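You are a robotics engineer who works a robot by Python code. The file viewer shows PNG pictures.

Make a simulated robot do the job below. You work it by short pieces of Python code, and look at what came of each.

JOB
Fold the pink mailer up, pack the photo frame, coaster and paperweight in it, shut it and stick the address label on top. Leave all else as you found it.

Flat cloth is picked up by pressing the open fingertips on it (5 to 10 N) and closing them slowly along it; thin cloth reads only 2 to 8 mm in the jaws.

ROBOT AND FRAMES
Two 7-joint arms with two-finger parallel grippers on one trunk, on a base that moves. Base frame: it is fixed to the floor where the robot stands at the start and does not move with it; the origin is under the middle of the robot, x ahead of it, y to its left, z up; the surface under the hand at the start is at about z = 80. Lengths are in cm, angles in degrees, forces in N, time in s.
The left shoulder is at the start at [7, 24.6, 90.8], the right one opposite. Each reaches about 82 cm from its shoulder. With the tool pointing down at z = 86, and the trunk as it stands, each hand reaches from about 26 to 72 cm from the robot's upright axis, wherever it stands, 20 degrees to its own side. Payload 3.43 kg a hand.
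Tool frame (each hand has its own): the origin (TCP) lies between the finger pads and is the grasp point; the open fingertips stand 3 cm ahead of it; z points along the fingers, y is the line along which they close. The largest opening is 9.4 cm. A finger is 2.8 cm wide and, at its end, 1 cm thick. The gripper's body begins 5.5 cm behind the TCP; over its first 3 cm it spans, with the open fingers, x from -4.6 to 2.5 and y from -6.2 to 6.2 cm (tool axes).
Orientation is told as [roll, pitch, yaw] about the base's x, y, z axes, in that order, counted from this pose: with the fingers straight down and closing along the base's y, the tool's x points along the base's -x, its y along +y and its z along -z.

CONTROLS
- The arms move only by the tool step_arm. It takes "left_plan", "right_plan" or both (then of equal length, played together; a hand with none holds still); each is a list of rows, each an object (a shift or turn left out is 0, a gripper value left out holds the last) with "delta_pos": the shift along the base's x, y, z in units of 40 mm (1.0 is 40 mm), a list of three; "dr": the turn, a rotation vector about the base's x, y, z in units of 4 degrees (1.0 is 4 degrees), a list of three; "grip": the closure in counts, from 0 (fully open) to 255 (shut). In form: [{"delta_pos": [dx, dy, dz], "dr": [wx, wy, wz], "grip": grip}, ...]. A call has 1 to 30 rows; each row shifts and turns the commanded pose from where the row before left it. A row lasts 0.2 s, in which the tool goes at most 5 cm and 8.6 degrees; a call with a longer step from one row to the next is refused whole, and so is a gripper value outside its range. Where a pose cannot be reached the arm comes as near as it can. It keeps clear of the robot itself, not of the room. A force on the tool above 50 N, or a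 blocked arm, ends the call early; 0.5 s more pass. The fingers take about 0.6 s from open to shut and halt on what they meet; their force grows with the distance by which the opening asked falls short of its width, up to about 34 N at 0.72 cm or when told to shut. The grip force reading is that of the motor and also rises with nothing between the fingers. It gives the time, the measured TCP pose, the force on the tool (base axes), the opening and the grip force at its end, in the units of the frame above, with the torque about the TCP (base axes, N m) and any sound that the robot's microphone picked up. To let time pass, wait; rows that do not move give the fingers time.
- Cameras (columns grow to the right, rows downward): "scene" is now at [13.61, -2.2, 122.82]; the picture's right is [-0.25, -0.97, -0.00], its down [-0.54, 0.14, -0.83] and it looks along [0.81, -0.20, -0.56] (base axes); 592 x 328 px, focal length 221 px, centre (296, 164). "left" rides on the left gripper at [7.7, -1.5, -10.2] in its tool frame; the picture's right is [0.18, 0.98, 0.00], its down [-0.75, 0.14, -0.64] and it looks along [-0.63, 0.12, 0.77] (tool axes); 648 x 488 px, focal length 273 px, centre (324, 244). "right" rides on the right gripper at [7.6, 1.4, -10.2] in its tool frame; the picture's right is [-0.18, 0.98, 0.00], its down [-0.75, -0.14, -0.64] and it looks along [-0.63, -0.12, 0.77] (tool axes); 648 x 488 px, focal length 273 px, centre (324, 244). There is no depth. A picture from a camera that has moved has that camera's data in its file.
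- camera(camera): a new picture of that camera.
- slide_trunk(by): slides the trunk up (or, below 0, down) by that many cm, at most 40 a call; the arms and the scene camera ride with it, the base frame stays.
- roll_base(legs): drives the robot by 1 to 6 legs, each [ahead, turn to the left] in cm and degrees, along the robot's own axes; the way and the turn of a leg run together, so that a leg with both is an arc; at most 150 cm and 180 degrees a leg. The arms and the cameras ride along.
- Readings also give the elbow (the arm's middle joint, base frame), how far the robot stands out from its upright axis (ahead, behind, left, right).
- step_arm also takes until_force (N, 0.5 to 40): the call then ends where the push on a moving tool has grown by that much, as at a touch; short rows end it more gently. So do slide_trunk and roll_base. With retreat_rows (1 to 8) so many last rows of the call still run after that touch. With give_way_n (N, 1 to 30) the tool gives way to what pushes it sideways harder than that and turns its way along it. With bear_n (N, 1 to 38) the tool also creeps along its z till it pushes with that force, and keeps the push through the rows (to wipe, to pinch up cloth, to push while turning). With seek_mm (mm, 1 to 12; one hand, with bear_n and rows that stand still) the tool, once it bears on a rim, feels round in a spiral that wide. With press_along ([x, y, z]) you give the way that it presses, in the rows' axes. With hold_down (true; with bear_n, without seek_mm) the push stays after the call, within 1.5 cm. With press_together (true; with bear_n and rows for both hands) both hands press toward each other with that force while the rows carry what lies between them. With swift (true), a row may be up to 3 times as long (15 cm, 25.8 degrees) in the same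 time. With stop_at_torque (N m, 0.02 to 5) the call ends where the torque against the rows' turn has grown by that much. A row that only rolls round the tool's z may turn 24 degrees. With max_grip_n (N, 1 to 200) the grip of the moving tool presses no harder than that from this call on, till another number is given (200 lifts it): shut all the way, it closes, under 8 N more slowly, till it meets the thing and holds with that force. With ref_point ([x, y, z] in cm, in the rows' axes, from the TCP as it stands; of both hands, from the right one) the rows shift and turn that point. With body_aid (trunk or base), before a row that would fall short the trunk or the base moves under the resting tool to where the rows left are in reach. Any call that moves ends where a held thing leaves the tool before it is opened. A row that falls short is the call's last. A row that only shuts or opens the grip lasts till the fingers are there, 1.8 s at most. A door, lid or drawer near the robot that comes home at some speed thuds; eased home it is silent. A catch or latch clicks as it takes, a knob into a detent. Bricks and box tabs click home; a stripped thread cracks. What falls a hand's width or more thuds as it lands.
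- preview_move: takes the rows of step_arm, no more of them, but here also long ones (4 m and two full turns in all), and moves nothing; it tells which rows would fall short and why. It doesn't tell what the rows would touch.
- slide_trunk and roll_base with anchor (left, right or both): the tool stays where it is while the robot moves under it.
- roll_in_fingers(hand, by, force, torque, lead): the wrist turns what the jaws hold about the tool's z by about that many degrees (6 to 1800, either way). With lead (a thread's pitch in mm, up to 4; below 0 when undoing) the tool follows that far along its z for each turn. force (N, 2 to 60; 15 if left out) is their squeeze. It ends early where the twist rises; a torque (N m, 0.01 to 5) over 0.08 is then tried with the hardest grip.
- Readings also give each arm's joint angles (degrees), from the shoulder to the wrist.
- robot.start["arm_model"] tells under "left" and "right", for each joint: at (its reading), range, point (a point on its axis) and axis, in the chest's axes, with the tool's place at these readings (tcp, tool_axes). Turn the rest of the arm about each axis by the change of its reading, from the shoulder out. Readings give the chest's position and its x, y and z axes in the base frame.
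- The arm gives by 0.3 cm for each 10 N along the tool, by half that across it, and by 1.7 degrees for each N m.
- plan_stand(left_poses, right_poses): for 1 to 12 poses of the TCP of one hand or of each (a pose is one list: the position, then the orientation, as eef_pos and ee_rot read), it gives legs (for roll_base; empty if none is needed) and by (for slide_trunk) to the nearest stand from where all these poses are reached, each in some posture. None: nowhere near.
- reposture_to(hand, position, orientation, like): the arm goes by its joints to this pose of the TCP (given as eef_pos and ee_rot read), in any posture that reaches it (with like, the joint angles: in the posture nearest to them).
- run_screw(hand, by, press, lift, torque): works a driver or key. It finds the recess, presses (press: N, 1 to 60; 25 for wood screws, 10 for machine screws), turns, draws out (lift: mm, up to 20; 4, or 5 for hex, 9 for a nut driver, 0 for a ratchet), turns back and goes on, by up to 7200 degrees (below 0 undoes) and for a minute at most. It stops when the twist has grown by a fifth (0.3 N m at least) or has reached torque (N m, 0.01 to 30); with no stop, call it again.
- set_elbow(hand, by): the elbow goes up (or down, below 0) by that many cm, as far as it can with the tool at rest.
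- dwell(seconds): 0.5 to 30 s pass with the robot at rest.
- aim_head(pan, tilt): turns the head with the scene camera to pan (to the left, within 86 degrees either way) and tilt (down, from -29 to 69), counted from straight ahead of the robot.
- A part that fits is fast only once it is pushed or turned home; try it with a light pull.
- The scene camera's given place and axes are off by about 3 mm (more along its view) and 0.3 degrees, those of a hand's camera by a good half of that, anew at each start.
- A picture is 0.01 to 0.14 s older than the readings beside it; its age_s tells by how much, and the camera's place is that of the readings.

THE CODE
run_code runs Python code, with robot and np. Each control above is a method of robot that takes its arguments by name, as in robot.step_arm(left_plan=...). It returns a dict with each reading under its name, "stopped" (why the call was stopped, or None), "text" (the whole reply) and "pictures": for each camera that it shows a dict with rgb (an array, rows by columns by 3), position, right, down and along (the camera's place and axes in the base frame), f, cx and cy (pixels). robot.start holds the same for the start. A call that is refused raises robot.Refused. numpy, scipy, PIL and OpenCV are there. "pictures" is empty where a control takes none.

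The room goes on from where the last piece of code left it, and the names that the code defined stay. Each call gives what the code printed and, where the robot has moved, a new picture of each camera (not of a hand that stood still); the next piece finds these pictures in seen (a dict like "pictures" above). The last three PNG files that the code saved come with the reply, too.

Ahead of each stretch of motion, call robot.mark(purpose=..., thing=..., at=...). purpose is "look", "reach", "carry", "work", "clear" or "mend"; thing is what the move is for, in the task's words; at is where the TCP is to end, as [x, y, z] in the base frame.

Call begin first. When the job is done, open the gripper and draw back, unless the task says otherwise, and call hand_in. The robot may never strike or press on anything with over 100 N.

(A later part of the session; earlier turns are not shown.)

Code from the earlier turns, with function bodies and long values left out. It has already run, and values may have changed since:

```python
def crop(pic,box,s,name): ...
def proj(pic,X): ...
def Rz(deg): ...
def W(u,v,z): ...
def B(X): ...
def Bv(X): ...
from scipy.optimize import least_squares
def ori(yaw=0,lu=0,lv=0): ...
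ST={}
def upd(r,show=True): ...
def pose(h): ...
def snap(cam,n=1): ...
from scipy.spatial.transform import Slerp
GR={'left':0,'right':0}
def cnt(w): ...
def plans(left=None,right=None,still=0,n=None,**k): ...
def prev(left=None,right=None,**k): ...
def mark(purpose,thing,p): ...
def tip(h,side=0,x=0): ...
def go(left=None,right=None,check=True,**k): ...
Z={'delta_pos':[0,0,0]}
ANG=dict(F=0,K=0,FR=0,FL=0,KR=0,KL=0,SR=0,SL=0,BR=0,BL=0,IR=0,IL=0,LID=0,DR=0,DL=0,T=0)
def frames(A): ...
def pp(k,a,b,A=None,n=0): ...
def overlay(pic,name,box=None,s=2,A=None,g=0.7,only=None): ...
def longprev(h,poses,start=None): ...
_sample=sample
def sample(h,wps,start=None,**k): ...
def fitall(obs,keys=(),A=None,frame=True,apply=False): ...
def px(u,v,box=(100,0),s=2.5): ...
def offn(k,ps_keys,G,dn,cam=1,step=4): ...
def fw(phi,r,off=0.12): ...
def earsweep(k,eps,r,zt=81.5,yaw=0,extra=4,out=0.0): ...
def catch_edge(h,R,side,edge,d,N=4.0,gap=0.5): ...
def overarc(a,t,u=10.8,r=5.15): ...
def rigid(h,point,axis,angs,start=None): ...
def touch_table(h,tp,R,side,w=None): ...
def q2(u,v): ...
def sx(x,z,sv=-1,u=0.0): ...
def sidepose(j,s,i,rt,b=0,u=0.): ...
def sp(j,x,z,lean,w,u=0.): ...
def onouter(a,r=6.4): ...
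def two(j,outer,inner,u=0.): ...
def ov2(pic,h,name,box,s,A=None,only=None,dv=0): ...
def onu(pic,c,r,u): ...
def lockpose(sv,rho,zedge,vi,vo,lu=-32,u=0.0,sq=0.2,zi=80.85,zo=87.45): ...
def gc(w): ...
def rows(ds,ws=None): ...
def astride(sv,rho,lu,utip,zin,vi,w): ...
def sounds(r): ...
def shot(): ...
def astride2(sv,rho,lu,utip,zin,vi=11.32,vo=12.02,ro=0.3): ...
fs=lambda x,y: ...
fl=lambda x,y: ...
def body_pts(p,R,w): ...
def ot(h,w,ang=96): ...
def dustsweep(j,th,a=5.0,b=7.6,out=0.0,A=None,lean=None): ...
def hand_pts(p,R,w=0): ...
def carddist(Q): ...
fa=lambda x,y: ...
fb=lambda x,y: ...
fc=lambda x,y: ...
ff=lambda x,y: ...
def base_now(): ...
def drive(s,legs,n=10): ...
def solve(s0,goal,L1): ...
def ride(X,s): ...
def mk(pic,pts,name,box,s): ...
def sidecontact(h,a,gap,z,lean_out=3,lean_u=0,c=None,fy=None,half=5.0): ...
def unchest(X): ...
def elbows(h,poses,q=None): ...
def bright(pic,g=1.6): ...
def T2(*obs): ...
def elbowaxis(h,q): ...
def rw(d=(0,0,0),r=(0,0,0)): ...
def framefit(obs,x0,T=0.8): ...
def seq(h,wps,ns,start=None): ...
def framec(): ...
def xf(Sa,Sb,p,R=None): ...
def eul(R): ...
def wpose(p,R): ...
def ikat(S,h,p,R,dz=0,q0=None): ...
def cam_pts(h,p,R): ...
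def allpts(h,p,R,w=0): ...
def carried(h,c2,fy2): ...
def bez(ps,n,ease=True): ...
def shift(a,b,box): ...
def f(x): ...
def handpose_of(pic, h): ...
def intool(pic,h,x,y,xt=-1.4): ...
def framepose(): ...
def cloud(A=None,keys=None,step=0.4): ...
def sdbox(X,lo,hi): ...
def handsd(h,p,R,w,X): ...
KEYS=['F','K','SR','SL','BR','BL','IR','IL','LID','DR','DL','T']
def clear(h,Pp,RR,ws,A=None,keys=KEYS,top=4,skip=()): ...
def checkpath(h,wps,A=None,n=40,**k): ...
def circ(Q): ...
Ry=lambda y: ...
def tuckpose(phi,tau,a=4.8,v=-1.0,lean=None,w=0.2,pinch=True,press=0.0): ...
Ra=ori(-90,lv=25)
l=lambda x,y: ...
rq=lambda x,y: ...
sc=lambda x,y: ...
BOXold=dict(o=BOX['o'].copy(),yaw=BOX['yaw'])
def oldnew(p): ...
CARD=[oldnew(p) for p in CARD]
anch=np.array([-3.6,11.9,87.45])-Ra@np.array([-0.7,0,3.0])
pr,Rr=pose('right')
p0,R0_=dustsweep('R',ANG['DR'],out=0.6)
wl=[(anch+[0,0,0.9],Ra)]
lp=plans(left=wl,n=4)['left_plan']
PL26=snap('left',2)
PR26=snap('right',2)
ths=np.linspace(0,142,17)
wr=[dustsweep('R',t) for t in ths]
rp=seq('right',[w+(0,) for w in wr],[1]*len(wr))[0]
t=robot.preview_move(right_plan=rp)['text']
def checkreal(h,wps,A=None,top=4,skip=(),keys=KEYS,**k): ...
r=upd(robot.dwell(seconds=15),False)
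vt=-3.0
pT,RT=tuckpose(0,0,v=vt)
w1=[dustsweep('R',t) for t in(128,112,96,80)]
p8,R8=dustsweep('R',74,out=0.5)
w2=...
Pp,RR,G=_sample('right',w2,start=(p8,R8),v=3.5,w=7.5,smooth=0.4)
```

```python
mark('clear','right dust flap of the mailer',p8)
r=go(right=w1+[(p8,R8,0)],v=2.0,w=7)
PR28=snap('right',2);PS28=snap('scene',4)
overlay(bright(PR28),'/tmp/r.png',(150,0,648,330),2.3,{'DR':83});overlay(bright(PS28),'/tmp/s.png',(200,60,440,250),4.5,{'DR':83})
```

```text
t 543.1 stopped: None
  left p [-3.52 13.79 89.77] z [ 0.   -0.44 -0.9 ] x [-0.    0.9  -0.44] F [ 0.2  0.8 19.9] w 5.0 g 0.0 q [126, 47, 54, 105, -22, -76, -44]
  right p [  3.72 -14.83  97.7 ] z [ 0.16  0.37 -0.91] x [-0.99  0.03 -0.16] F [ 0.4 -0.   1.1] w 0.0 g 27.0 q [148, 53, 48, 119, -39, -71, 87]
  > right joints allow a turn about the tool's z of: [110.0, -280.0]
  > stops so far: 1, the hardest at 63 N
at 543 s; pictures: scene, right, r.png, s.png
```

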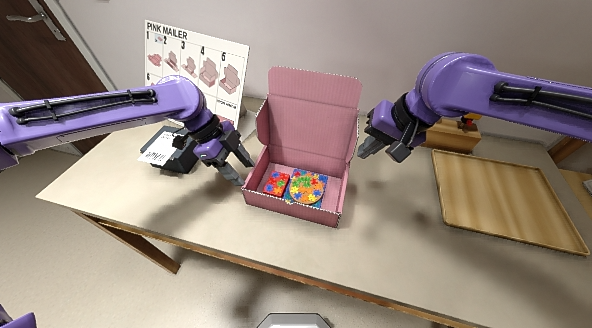

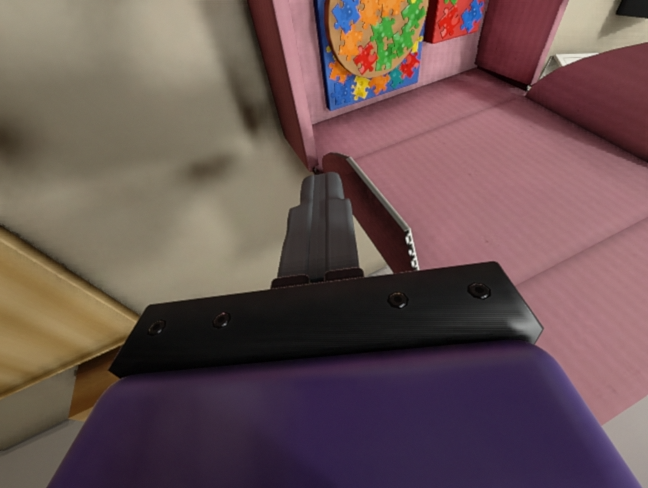

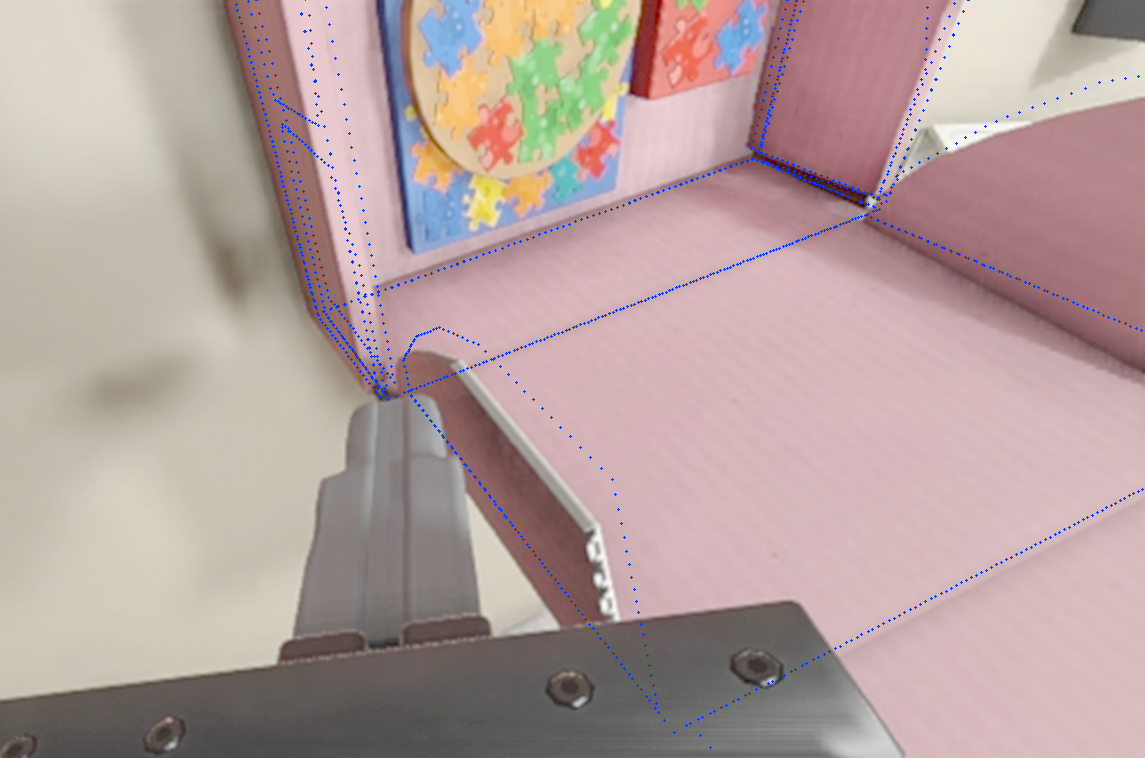

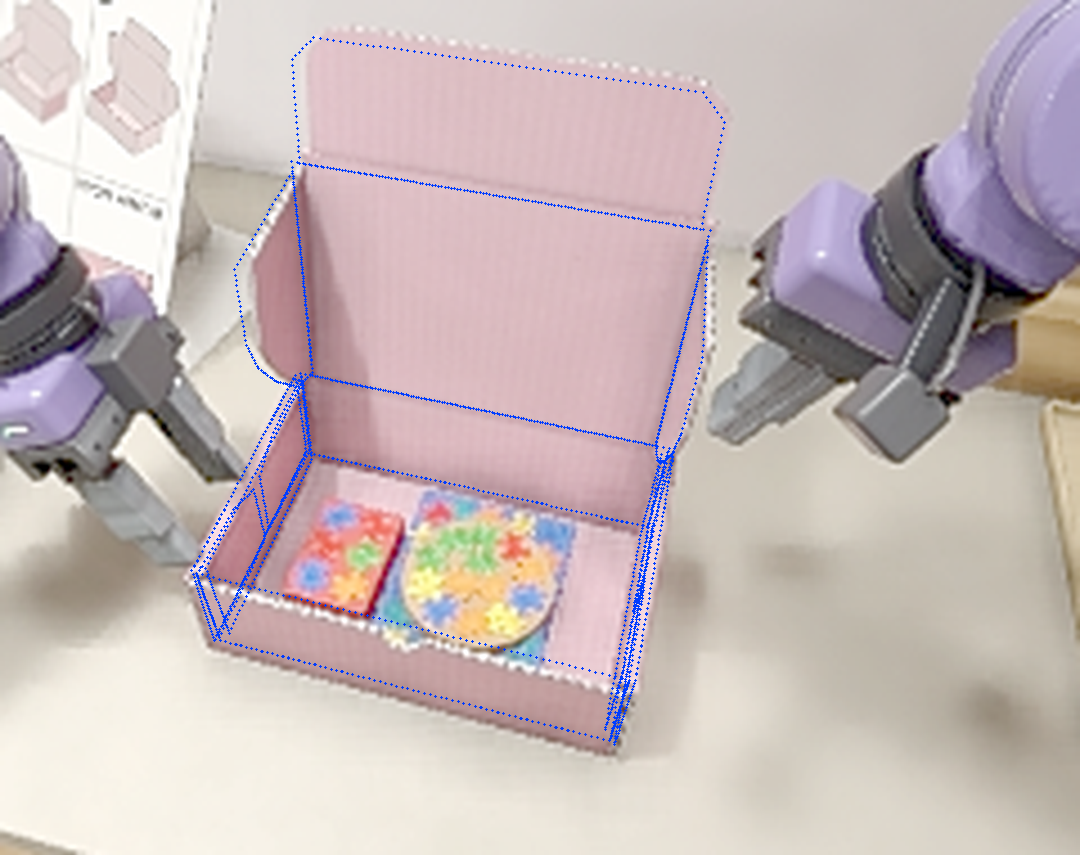

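```python
rq=lambda x,y:(150+x/2.3,y/2.3);sc=lambda x,y:(200+x/4.5,60+y/4.5)
obs=[(PR28,'DR',6.3,7.3,*rq(459,364)),(PR28,'DR',6.3,12.2,*rq(592,527)),(PR28,'LID',0,10.75,*rq(866,217)),(PR28,'K',0.1,11.04,*rq(752,155)),(PR28,'SR',7.3,7.7,*rq(376,402)),(PR28,'SR',0,7.6,*rq(312,312))]
def linefit(obs,lines,keys,A):
    def f(x):
        AA={**ANG,**A,**dict(zip(keys,x[3:]))};Fr=frames(AA);out=[]
        def P3(k,a,b):
            o,e1,e2,n=Fr[k];return W(*(Rz(x[2])@(o+a*e1+b*e2)+[x[0],x[1],0]))
        for pic,k,a,b,u,v in obs: out+=list(proj(pic,P3(k,a,b))-[u,v])
        for pic,k,ab1,ab2,u,v in lines:
            p,q=proj(pic,P3(k,*ab1)),proj(pic,P3(k,*ab2));d=(q-p)/np.linalg.norm(q-p);out.append(d[0]*(v-p[1])-d[1]*(u-p[0]))
        return np.r_[out,x[:3]*[8,8,4]]
    r_=least_squares(f,np.r_[0,0,0,[{**ANG,**A}[k] for k in keys]].astype(float));print(r_.x[:3].round(2),dict(zip(keys,r_.x[3:].round(1).tolist())),r_.fun[:-3].round(1));return r_.x
lines=[(PR28,'LID',(0,10.75),(14.85,10.75),*rq(1143,372)),(PR28,'LID',(0,-10.75),(14.85,-10.75),*rq(560,625))]
x=linefit(obs,lines,('LID','DR'),{'DR':83})
crop(bright(PS28),(240,60,380,180),8,'/tmp/s.png')
```

```text
[-0.12 -0.23 -0.44] {'LID': -3.8, 'DR': 80.0} [ 2.1  3.9  0.1  0.1 -2.5 -0.4 -4.5  3.6 -1.7 -3.1 -0.8 -0.3  3.9  3. ]
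at 543 s; pictures: s.png
```

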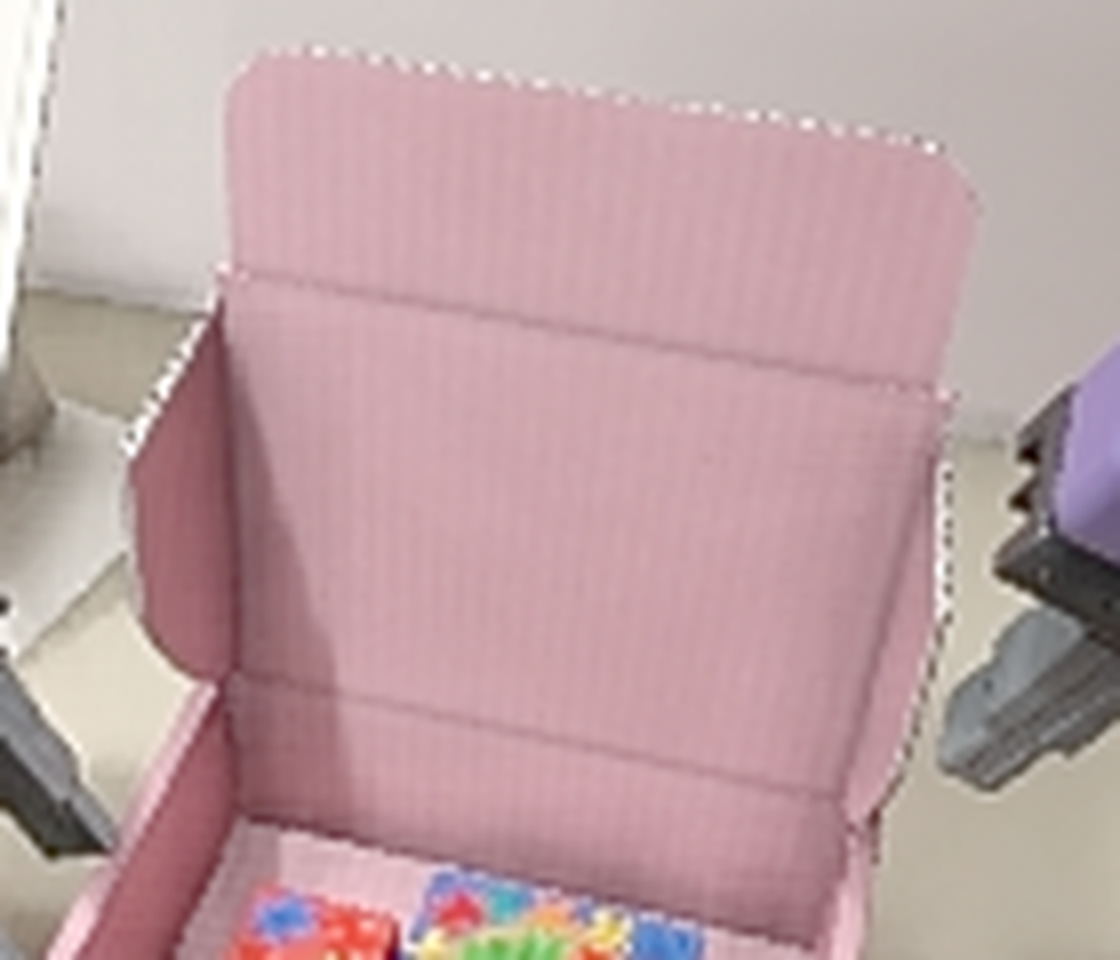

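```python
ANG['LID']=-4
ths=[82,96,110,124,136,145,152]
wr=[dustsweep('R',t,A={'LID':np.interp(t,[82,152],[-4,-7])}) for t in ths]
clear('right',[wr[-1][0]],[wr[-1][1]],[0],{'DR':152,'LID':-6},skip=(('f+','DR'),('f-','DR')))
rp=seq('right',[w+(0,) for w in wr],[1]*len(wr))[0]
t=robot.preview_move(right_plan=rp)['text'];print(t)
if 'every row is in reach' in t:
    mark('work','right dust flap of the mailer',wr[-1][0])
    r=upd(robot.step_arm(right_plan=rp))
    PR29=snap('right',2)
    overlay(bright(PR29),'/tmp/r.png',(100,0,648,330),2,{'DR':152,'LID':-7})
    r=upd(robot.dwell(seconds=15),False);print(Bv(r['right_mean force']),Bv(r['left_mean force']))
    w1=[dustsweep('R',t,A={'LID':-6}) for t in(136,120,104,90)];p8,R8=dustsweep('R',80,out=0.6,A={'LID':-6})
    mark('clear','right dust flap of the mailer',p8)
    r=go(right=w1+[(p8,R8,0)],v=2.0,w=7)
    PR30=snap('right',2);PS30=snap('scene',4)
    overlay(bright(PR30),'/tmp/r2.png',(150,0,648,330),2.3,{'DR':86,'LID':-6});overlay(bright(PS30),'/tmp/s.png',(200,60,440,250),4.5,{'DR':86,'LID':-6,'DL':84})
```

```text
right [(('f-', 'LID'), (1.97, 0)), (('f+', 'LID'), (2.06, 0)), (('body', 'DR'), (4.53, 0)), (('body', 'LID'), (4.8, 0))]
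every row is in reach
t 545.7 stopped: None
  left p [-3.52 13.79 89.77] z [ 0.   -0.44 -0.9 ] x [-0.    0.9  -0.44] F [ 0.8  2.7 19.6] w 5.0 g 0.0 q [126, 47, 54, 105, -22, -76, -44]
  right p [ 4.23 -7.46 96.96] z [ 0.53  0.25 -0.81] x [-0.85  0.07 -0.53] F [-1.5 -1.   0.4] w 0.0 g 26.7 q [152, 30, 47, 122, -67, -57, 113]
  > right joints allow a turn about the tool's z of: [80.0, -290.0]
  > stops so far: 1, the hardest at 63 N
[-0.69 -0.77  0.57] [ 0.13  2.13 19.92]
t 562.0 stopped: None
  left p [-3.51 13.78 89.76] z [ 0.   -0.44 -0.9 ] x [-0.    0.9  -0.44] F [-0.1  1.  19.4] w 5.0 g 0.1 q [126, 47, 54, 105, -22, -76, -44]
  right p [  4.08 -14.36  97.9 ] z [ 0.2   0.37 -0.91] x [-0.98  0.03 -0.2 ] F [0.7 1.1 0.3] w 0.0 g 26.7 q [150, 52, 47, 119, -41, -68, 87]
  > right joints allow a turn about the tool's z of: [110.0, -280.0]
  > stops so far: 1, the hardest at 63 N
at 562 s; pictures: scene, right, r.png, r2.png, s.png
```

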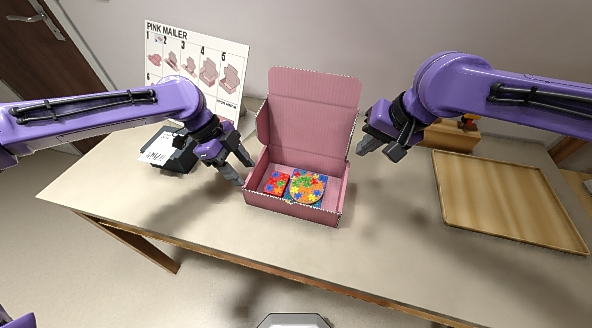

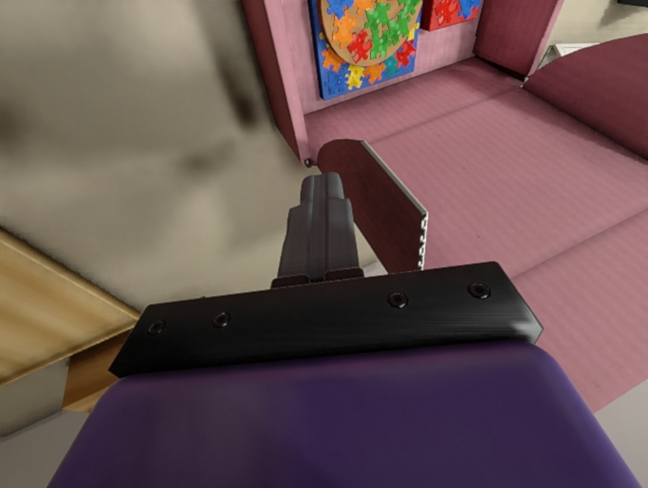

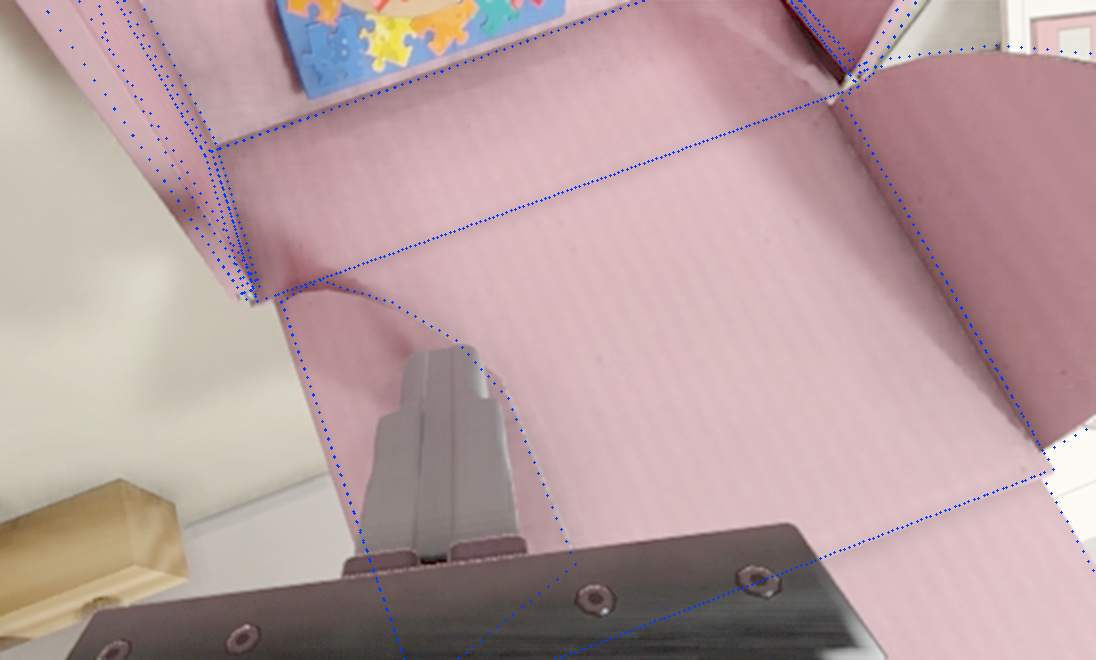

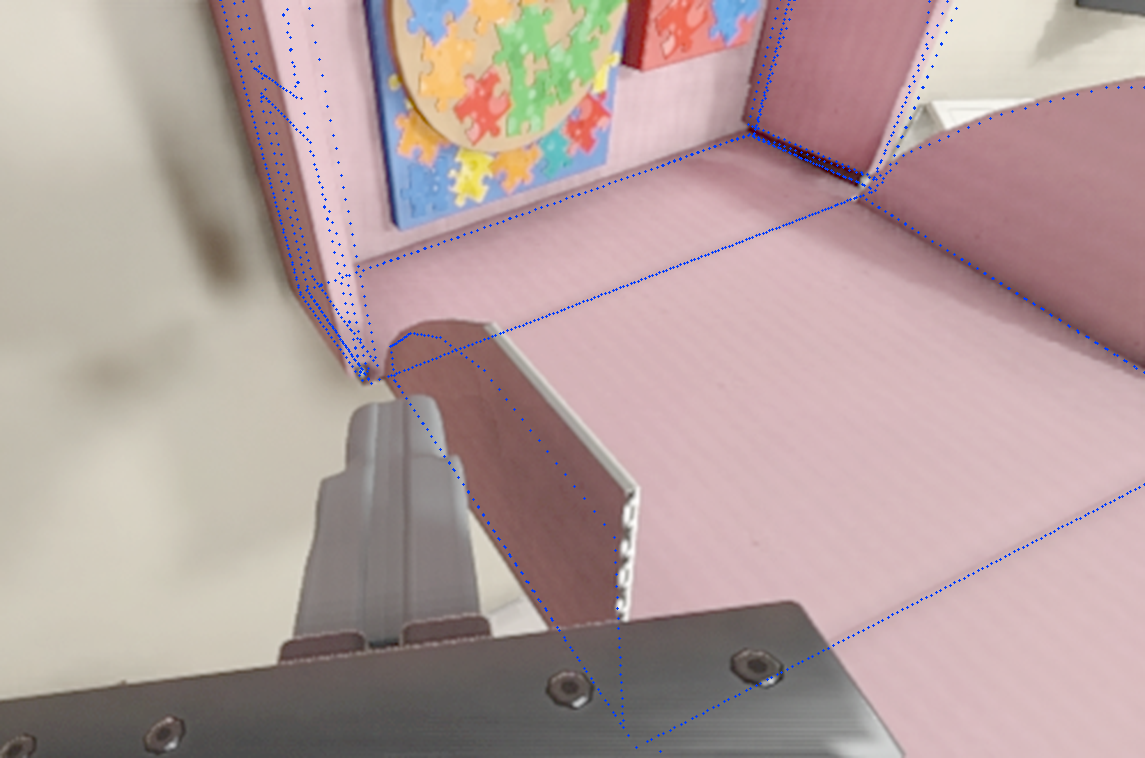

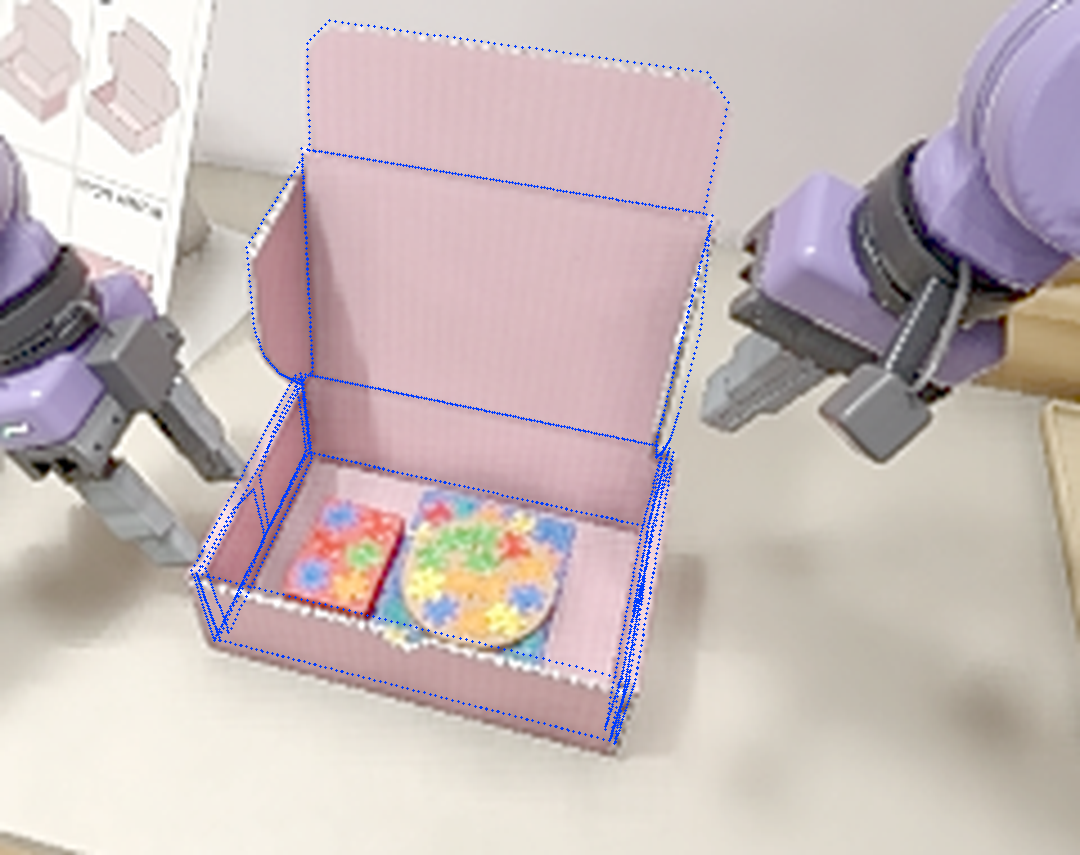

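```python
ANG.update(LID=-4.5,DR=90,DL=84)
pT,RT=tuckpose(-4.5,0,v=vt);pr,Rr=pose('right')
w2=[(pr+[-0.2,-1.5,6.5],Rr,0),(np.array([4.5,-13.5,111.5]),Rz(45)@ori(0,lu=-6),1.5),(np.array([8.3,-6.5,115]),ori(80,lu=3),3.5),(pT+RT@[0,0,-3.6],RT,4.0)]
checkreal('right',w2,v=3.5,w=7.5,smooth=0.4)
mark('reach','tuck flap of the mailer',pT)
r=go(right=w2,v=3.5,w=7.5,smooth=0.4)
PR31=snap('right',3);PS31=snap('scene',4)
overlay(bright(PR31),'/tmp/r.png',(150,0,520,330),3);overlay(bright(PS31),'/tmp/s.png',(200,20,440,250),4)
```

```text
15 rows right [(('f+', 'DR'), (1.43, 0)), (('f-', 'T'), (2.0, 48)), (('f-', 'DR'), (2.36, 0)), (('f+', 'T'), (2.51, 63))]
t 566.9 stopped: None
  left p [-3.52 13.79 89.76] z [-0.   -0.44 -0.9 ] x [ 0.    0.9  -0.44] F [-0.7  1.2 19.2] w 5.0 g 0.1 q [126, 47, 54, 105, -22, -76, -44]
  right p [ 11.02  -3.15 113.49] z [-0.12 -0.   -0.99] x [-0. -1.  0.] F [ 0.6  0.8 -0.6] w 3.99 g 0.0 q [128, -13, 24, 15, 66, -164, 22]
  > right joints allow a turn about the tool's z of: [150.0, -190.0]
  > stops so far: 1, the hardest at 63 N
at 567 s; pictures: scene, right, r.png, s.png
```

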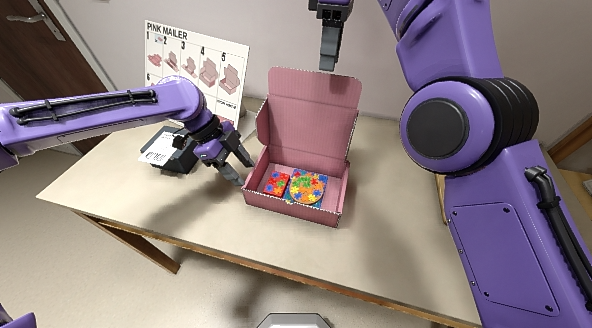

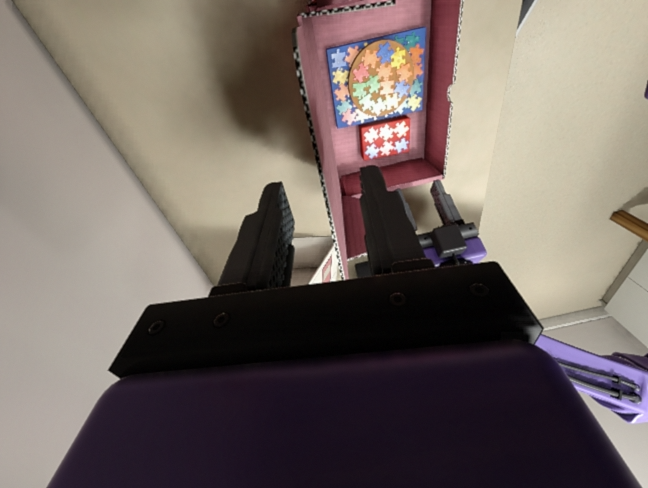

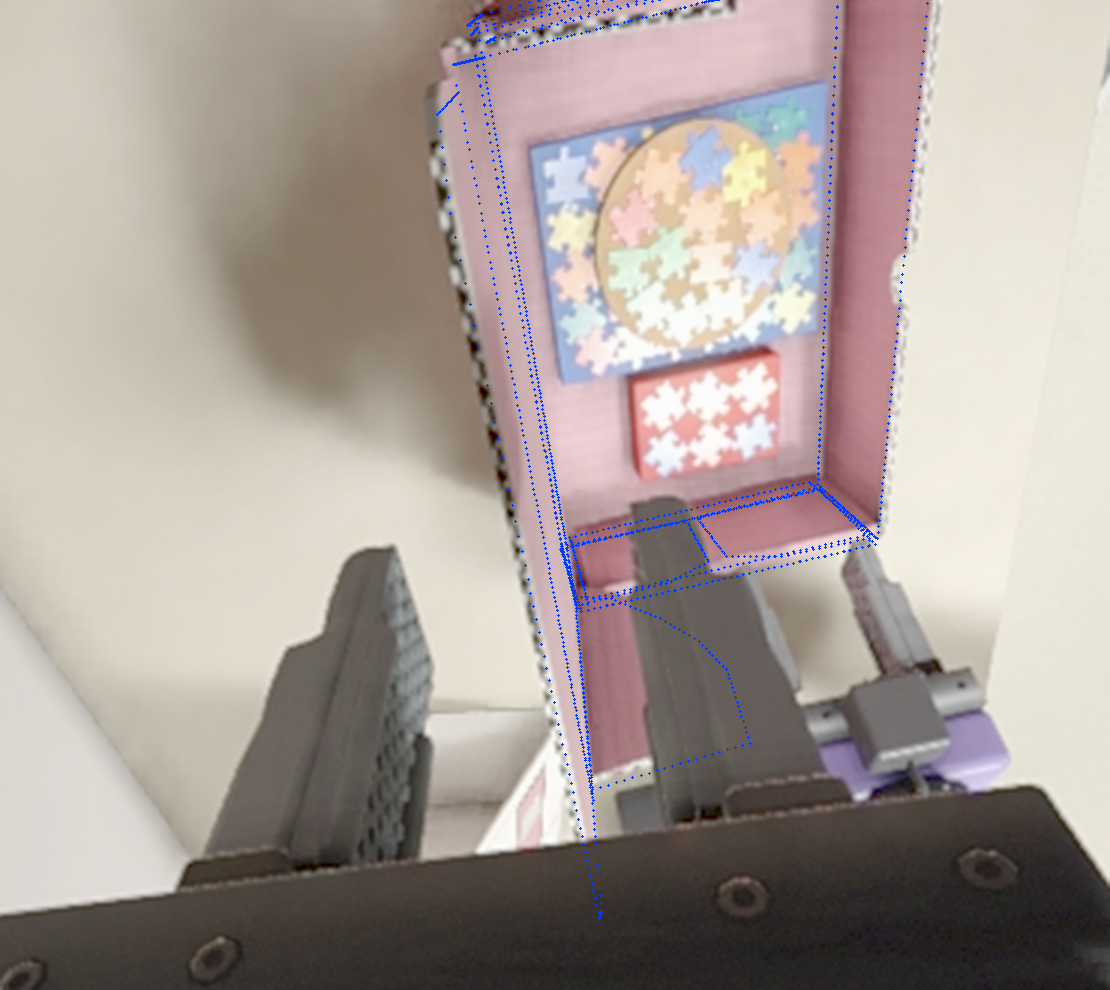

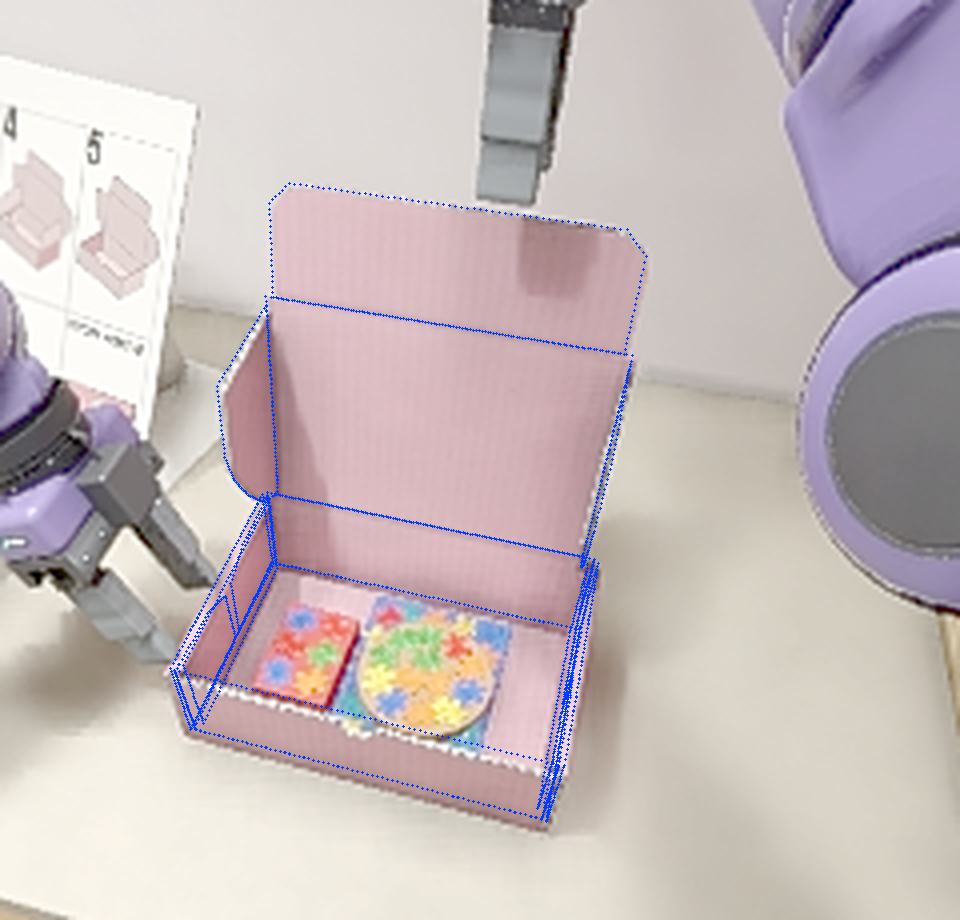

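```python
def tuckpush(phi,tau,lean,a=4.8,v=vt,w=5.5,press=0.0):
    """far fingertip on the tuck's outer face; past square it rolls onto the rounded outer corner"""
    o,e1,e2,n=frames({**ANG,'LID':phi,'T':tau})['T'];ab=phi+tau-(90-ANG['K'])
    R=ori(90,lu=-lean);ex=ab-lean-90
    if ex<=0: return o+a*e1+v*e2-(0.11-press)*n-R@np.array([0,-w/2,3.0]),R
    aa=a-0.5-0.5*np.radians(ex);c=o+aa*e1+v*e2-(0.11+0.5-press)*n
    return c-R@np.array([0,-w/2-0.5,2.5]),R
fold=[tuckpose(-4.5+2.5*k,88*k,v=vt) for k in np.linspace(0,1,15)]
push=[(-2,88,83.5),(0,94,78),(3,100,72),(7,105,66),(13,108,61),(20,110,57),(28,110,54),(36,110,52),(44,110,50),(52,110,49),(58,110,48),(63,109,48),(67,107,48),(70,105,48),(73,103,48)]
pu=[tuckpush(*x) for x in push]
longprev('right',fold+pu[:14])
elbows('right',fold[::4]+pu[::3]+pu[-1:])
for x,(p,R) in zip(push,pu):
    A={'LID':x[0],'T':x[1],'DL':86};print(x,'edge',pp('T',6.7,0,A).round(2)[[0,2]],end=' ');clear('right',[p],[R],[5.5],A,top=3,skip=(('f-','T'),))
```

```text
every row is in reach
right [ 10.7  -3.  109.9] [ 138.  -11.   18.   39.   48. -131.   -6.] 0.0 elbow [-13.6 -22.  121.1] wrist [ 13.   -3.  128.7]
right [  7.   -3.  109.5] [168. -17.  17.  79.  25. -81. -29.] 0.0 elbow [-26.4 -22.6 128.1] wrist [  0.9  -3.  127.5]
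right [  3.9  -3.  107.7] [170.   3.  43. 105. -40. -66.  13.] 0.0 elbow [-25.3 -31.3 130.1] wrist [ -9.5  -3.  121.2]
right [  1.8  -3.  104.8] [170.  -2.  49. 121. -74. -73.  55.] 0.0 elbow [-26.2 -28.9 129.9] wrist [-16.1  -3.  111.1]
right [  1.   -3.  100.4] [170. -17.  48. 126. -82. -80.  80.] 0.0 elbow [-28.4 -22.  128.2] wrist [-17.8  -3.  102.6]
right [-1.7 -3.  99.4] [167.  -4.  53. 126. -72. -76.  63.] 0.0 elbow [-25.1 -27.4 129.4] wrist [-19.   -3.  107.1]
right [-6. -3. 97.] [164.  -0.  59. 127. -62. -75.  58.] 0.0 elbow [-23.7 -28.9 129.3] wrist [-21.3  -3.  108.1]
right [-9.4 -3.  92.6] [162.  -4.  62. 130. -60. -73.  63.] 0.0 elbow [-23.5 -26.7 128.8] wrist [-23.8  -3.  105. ]
right [-10.7  -3.   89.2] [161.  -9.  62. 131. -63. -70.  69.] 0.0 elbow [-23.6 -24.1 128. ] wrist [-24.8  -3.  101.9]
right [-11.2  -3.   87.7] [160. -12.  62. 131. -64. -69.  72.] 0.0 elbow [-23.8 -22.8 127.5] wrist [-25.3  -3.  100.4]
(-2, 88, 83.5) edge [  2.43 102.94] right [(('f-', 'LID'), (4.69, 0)), (('f+', 'LID'), (4.88, 0)), (('f+', 'T'), (5.17, 0))]
(0, 94, 78) edge [  1.87 102.03] right [(('f-', 'LID'), (4.58, 0)), (('f+', 'T'), (4.75, 0)), (('f+', 'LID'), (5.59, 0))]
(3, 100, 72) edge [  1.2 101. ] right [(('f-', 'LID'), (4.32, 0)), (('f+', 'T'), (4.38, 0)), (('f+', 'DR'), (6.24, 0))]
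(7, 105, 66) edge [ 0.44 99.94] right [(('f+', 'T'), (4.0, 0)), (('f-', 'LID'), (4.08, 0)), (('f-', 'DR'), (6.31, 0))]
(13, 108, 61) edge [-0.68 98.78] right [(('f+', 'T'), (3.73, 0)), (('f-', 'LID'), (3.86, 0)), (('f-', 'DR'), (6.28, 0))]
(20, 110, 57) edge [-1.86 97.46] right [(('f+', 'T'), (3.56, 0)), (('f-', 'LID'), (3.67, 0)), (('f-', 'DR'), (6.26, 0))]
(28, 110, 54) edge [-3.17 96.  ] right [(('f+', 'T'), (3.49, 0)), (('f-', 'LID'), (3.56, 0)), (('f+', 'F'), (5.15, 0))]
(36, 110, 52) edge [-4.26 94.37] right [(('f+', 'F'), (3.46, 0)), (('f-', 'LID'), (3.49, 0)), (('f+', 'T'), (3.5, 0))]
(44, 110, 50) edge [-5.12 92.61] right [(('f+', 'F'), (2.12, 0)), (('f-', 'LID'), (3.17, 0)), (('f+', 'T'), (3.61, 0))]
(52, 110, 49) edge [-5.72 90.74] right [(('f+', 'F'), (1.54, 0)), (('f-', 'LID'), (2.81, 0)), (('f+', 'T'), (3.81, 0))]
(58, 110, 48) edge [-6.  89.3] right [(('f+', 'F'), (1.67, 0)), (('f-', 'LID'), (2.54, 0)), (('f+', 'T'), (4.03, 0))]
(63, 109, 48) edge [-6.23 88.1 ] right [(('f+', 'F'), (2.12, 0)), (('f-', 'LID'), (2.39, 0)), (('f-', 'F'), (3.07, 0))]
(67, 107, 48) edge [-6.48 87.14] right [(('f-', 'F'), (2.07, 0)), (('f-', 'LID'), (2.32, 0)), (('f+', 'F'), (2.48, 0))]
(70, 105, 48) edge [-6.68 86.41] right [(('f-', 'F'), (1.34, 0)), (('f-', 'LID'), (2.28, 0)), (('f+', 'F'), (2.75, 0))]
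(73, 103, 48) edge [-6.84 85.67] right [(('f-', 'F'), (0.65, 0)), (('f-', 'LID'), (2.24, 0)), (('f+', 'F'), (2.98, 0))]
at 567 s; pictures: scene
```

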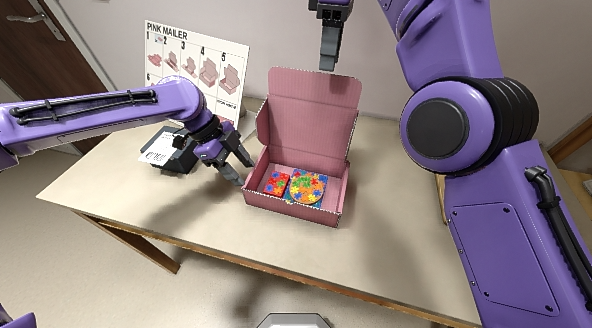

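```python
r=go(right=[(pT+RT@[0,0,-1.5],RT,3.0),(pT,RT,1.8)],n=4,until_force=5)
if not r['stopped']:
    r=upd(robot.step_arm(right_plan=[{'delta_pos':[0,0,0],'grip':255}]));GR['right']=255
    if 0.08<ST['right_gripper_width']<0.8:
        mark('work','tuck flap of the mailer',fold[-1][0])
        rp=seq('right',[w+(0,) for w in fold[1:]],[1]*14)[0]
        print(robot.preview_move(right_plan=rp)['text'])
        r=upd(robot.step_arm(right_plan=rp));print(Bv(r['right_torque']),B(ST['right_elbow']),sounds(r))
        PR32=snap('right',2);PS32=snap('scene',3);A_={'LID':-2,'T':88}
        overlay(bright(PR32),'/tmp/r.png',(100,0,600,330),2.2,A_);overlay(bright(PS32),'/tmp/s.png',(200,20,440,250),4,A_)
```

```text
t 568.9 stopped: None
  left p [-3.52 13.79 89.76] z [-0.   -0.44 -0.9 ] x [ 0.    0.9  -0.44] F [ 0.5  2.  19.5] w 5.0 g 0.2 q [126, 47, 54, 105, -22, -76, -44]
  right p [ 10.83  -2.98 109.87] z [-0.12  0.   -0.99] x [-0. -1. -0.] F [ 0.3 -0.2  0. ] w 1.8 g 0.0 q [138, -14, 11, 38, 55, -131, -8]
  > right joints allow a turn about the tool's z of: [60.0, -210.0]
  > stops so far: 1, the hardest at 63 N
t 569.4 stopped: None
  left p [-3.52 13.79 89.76] z [-0.   -0.44 -0.9 ] x [ 0.    0.9  -0.44] F [-0.6  1.5 20.1] w 5.0 g 0.0 q [126, 47, 54, 105, -22, -76, -44]
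  right p [ 10.82  -2.91 109.74] z [-0.12  0.01 -0.99] x [-0.   -1.   -0.01] F [0.1 0.9 0.5] w 0.18 g 34.2 q [139, -14, 11, 39, 54, -131, -8]
  > left_mean force: [0.24, 2.19, 19.97]
  > right_mean force: [0.06, 0.36, -0.23]
  > right joints allow a turn about the tool's z of: [60.0, -210.0]
  > stops so far: 1, the hardest at 63 N
every row is in reach
t 572.7 stopped: None
  left p [-3.56 13.89 89.72] z [ 0.   -0.44 -0.9 ] x [-0.    0.9  -0.44] F [ 2.7  1.2 18. ] w 4.98 g 0.1 q [126, 47, 54, 105, -22, -76, -44]
  right p [  1.21  -2.91 103.22] z [ 0.99  0.01 -0.11] x [ 0.01 -1.   -0.  ] F [-1.6  1.1  2.4] w 0.18 g 34.1 q [167, -8, 50, 125, -83, -87, 75]
  > right joints allow a turn about the tool's z of: [90.0, -250.0]
  > stops so far: 1, the hardest at 63 N
[0.09 0.03 0.07] [-25.67 -25.51 128.76] []
at 573 s; pictures: scene, right, r.png, s.png
```

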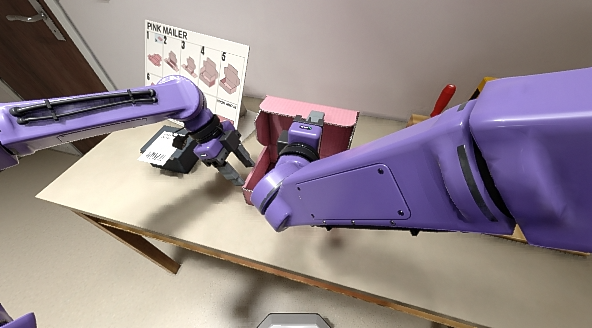

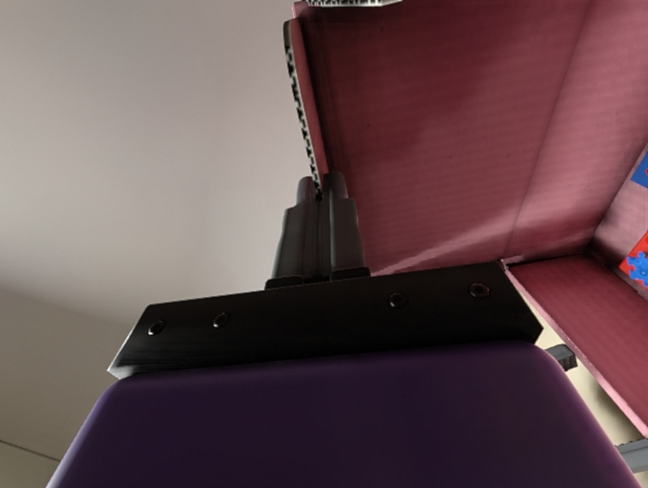

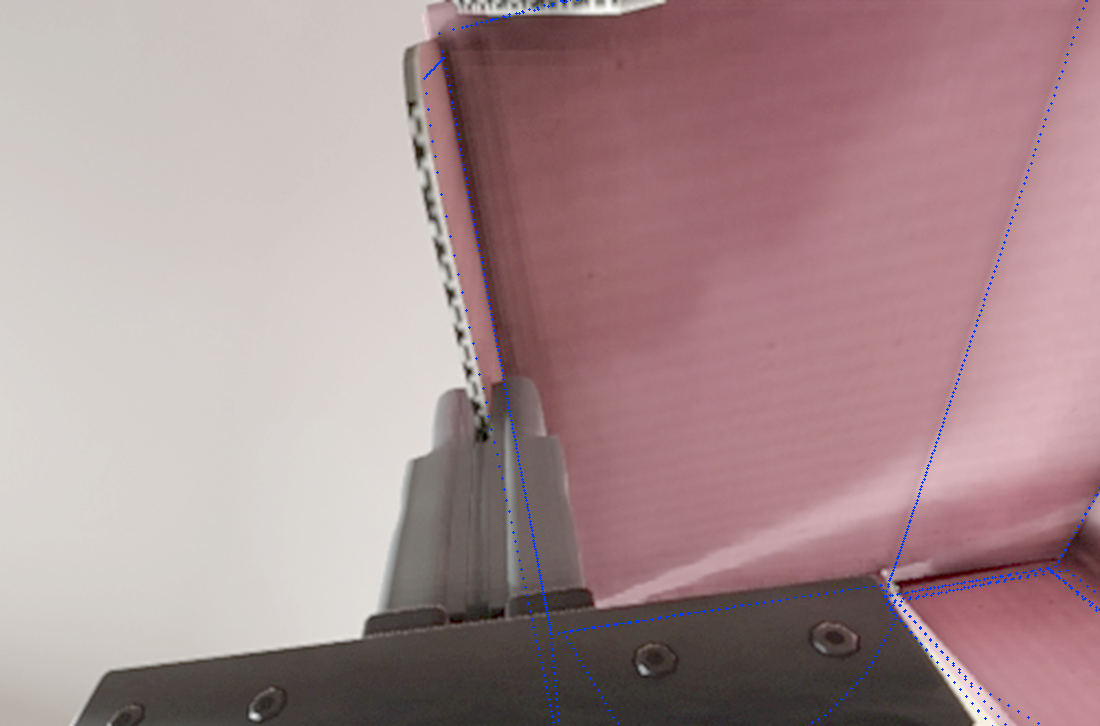

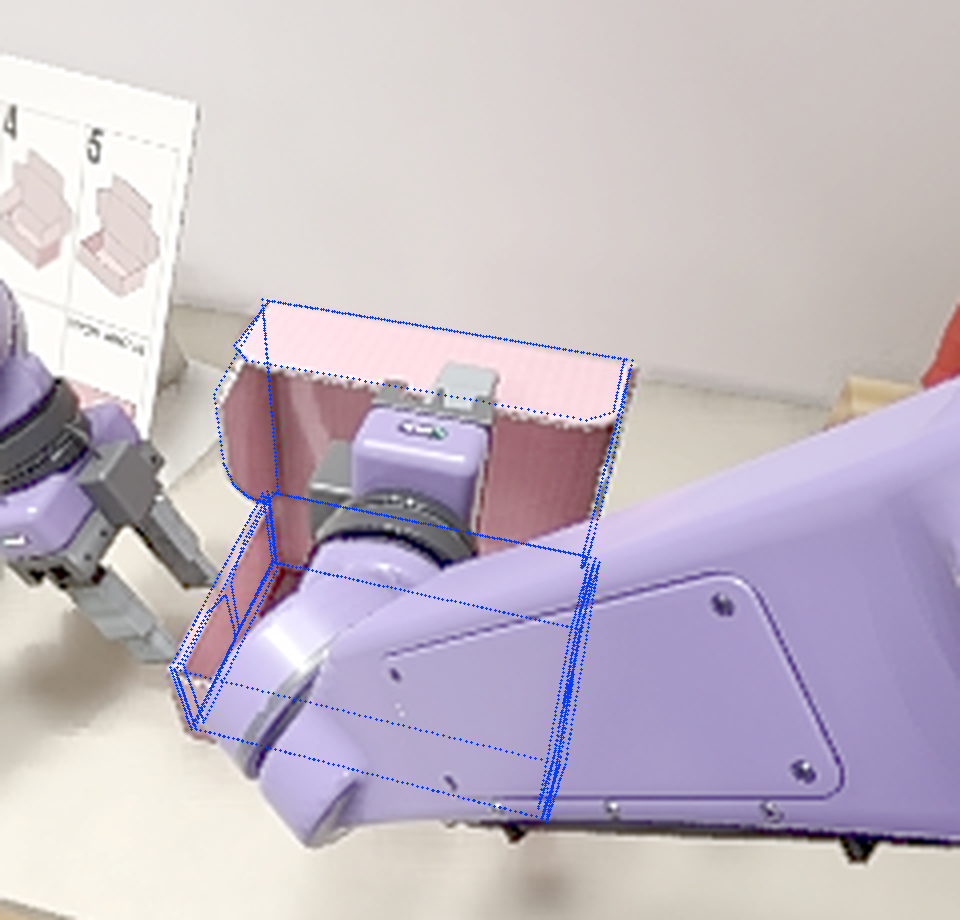

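```python
st=[(-2,89,83,1.2),(-1,92,80,2.4),(0,95,77,3.6),(2,99,73,4.7),(4,102,70,5.5),(7,105,66,5.5),(11,107.5,62.5,5.5),(15,109,59.5,5.5),(20,110,57,5.5)]
wr=[tuckpush(a,b,c,w=w)+(w,) for a,b,c,w in st]
rp,g=seq('right',wr,[1]*len(wr),start=pose('right'))
print(robot.preview_move(right_plan=rp)['text'])
mark('work','lid of the mailer',pu[-1][0])
r=upd(robot.step_arm(right_plan=rp));GR['right']=g;print(Bv(r['right_torque']),sounds(r))
PR33=snap('right',2);PS33=snap('scene',3);PL33=snap('left',2);A_={'LID':20,'T':110}
overlay(bright(PR33),'/tmp/r.png',(100,0,648,330),2.1,A_);overlay(bright(PS33),'/tmp/s.png',(200,60,400,250),5,A_);overlay(bright(PL33),'/tmp/l.png',(330,150,600,380),4,A_)
```

```text
every row is in reach
t 575.0 stopped: None
  left p [-3.56 13.88 89.72] z [-0.   -0.44 -0.9 ] x [-0.    0.9  -0.44] F [-0.5  0.8 20. ] w 4.98 g 0.1 q [126, 47, 54, 105, -22, -76, -44]
  right p [-4.32 -3.19 97.82] z [ 0.84 -0.01 -0.55] x [-0.01 -1.    0.01] F [-0.4 -0.1  0. ] w 5.53 g 0.1 q [153, 7, 63, 126, -66, -92, 63]
  > right joints allow a turn about the tool's z of: [110.0, -260.0]
  > stops so far: 1, the hardest at 63 N
[0.03 0.02 0.  ] []
at 575 s; pictures: scene, right, r.png, s.png, l.png
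```

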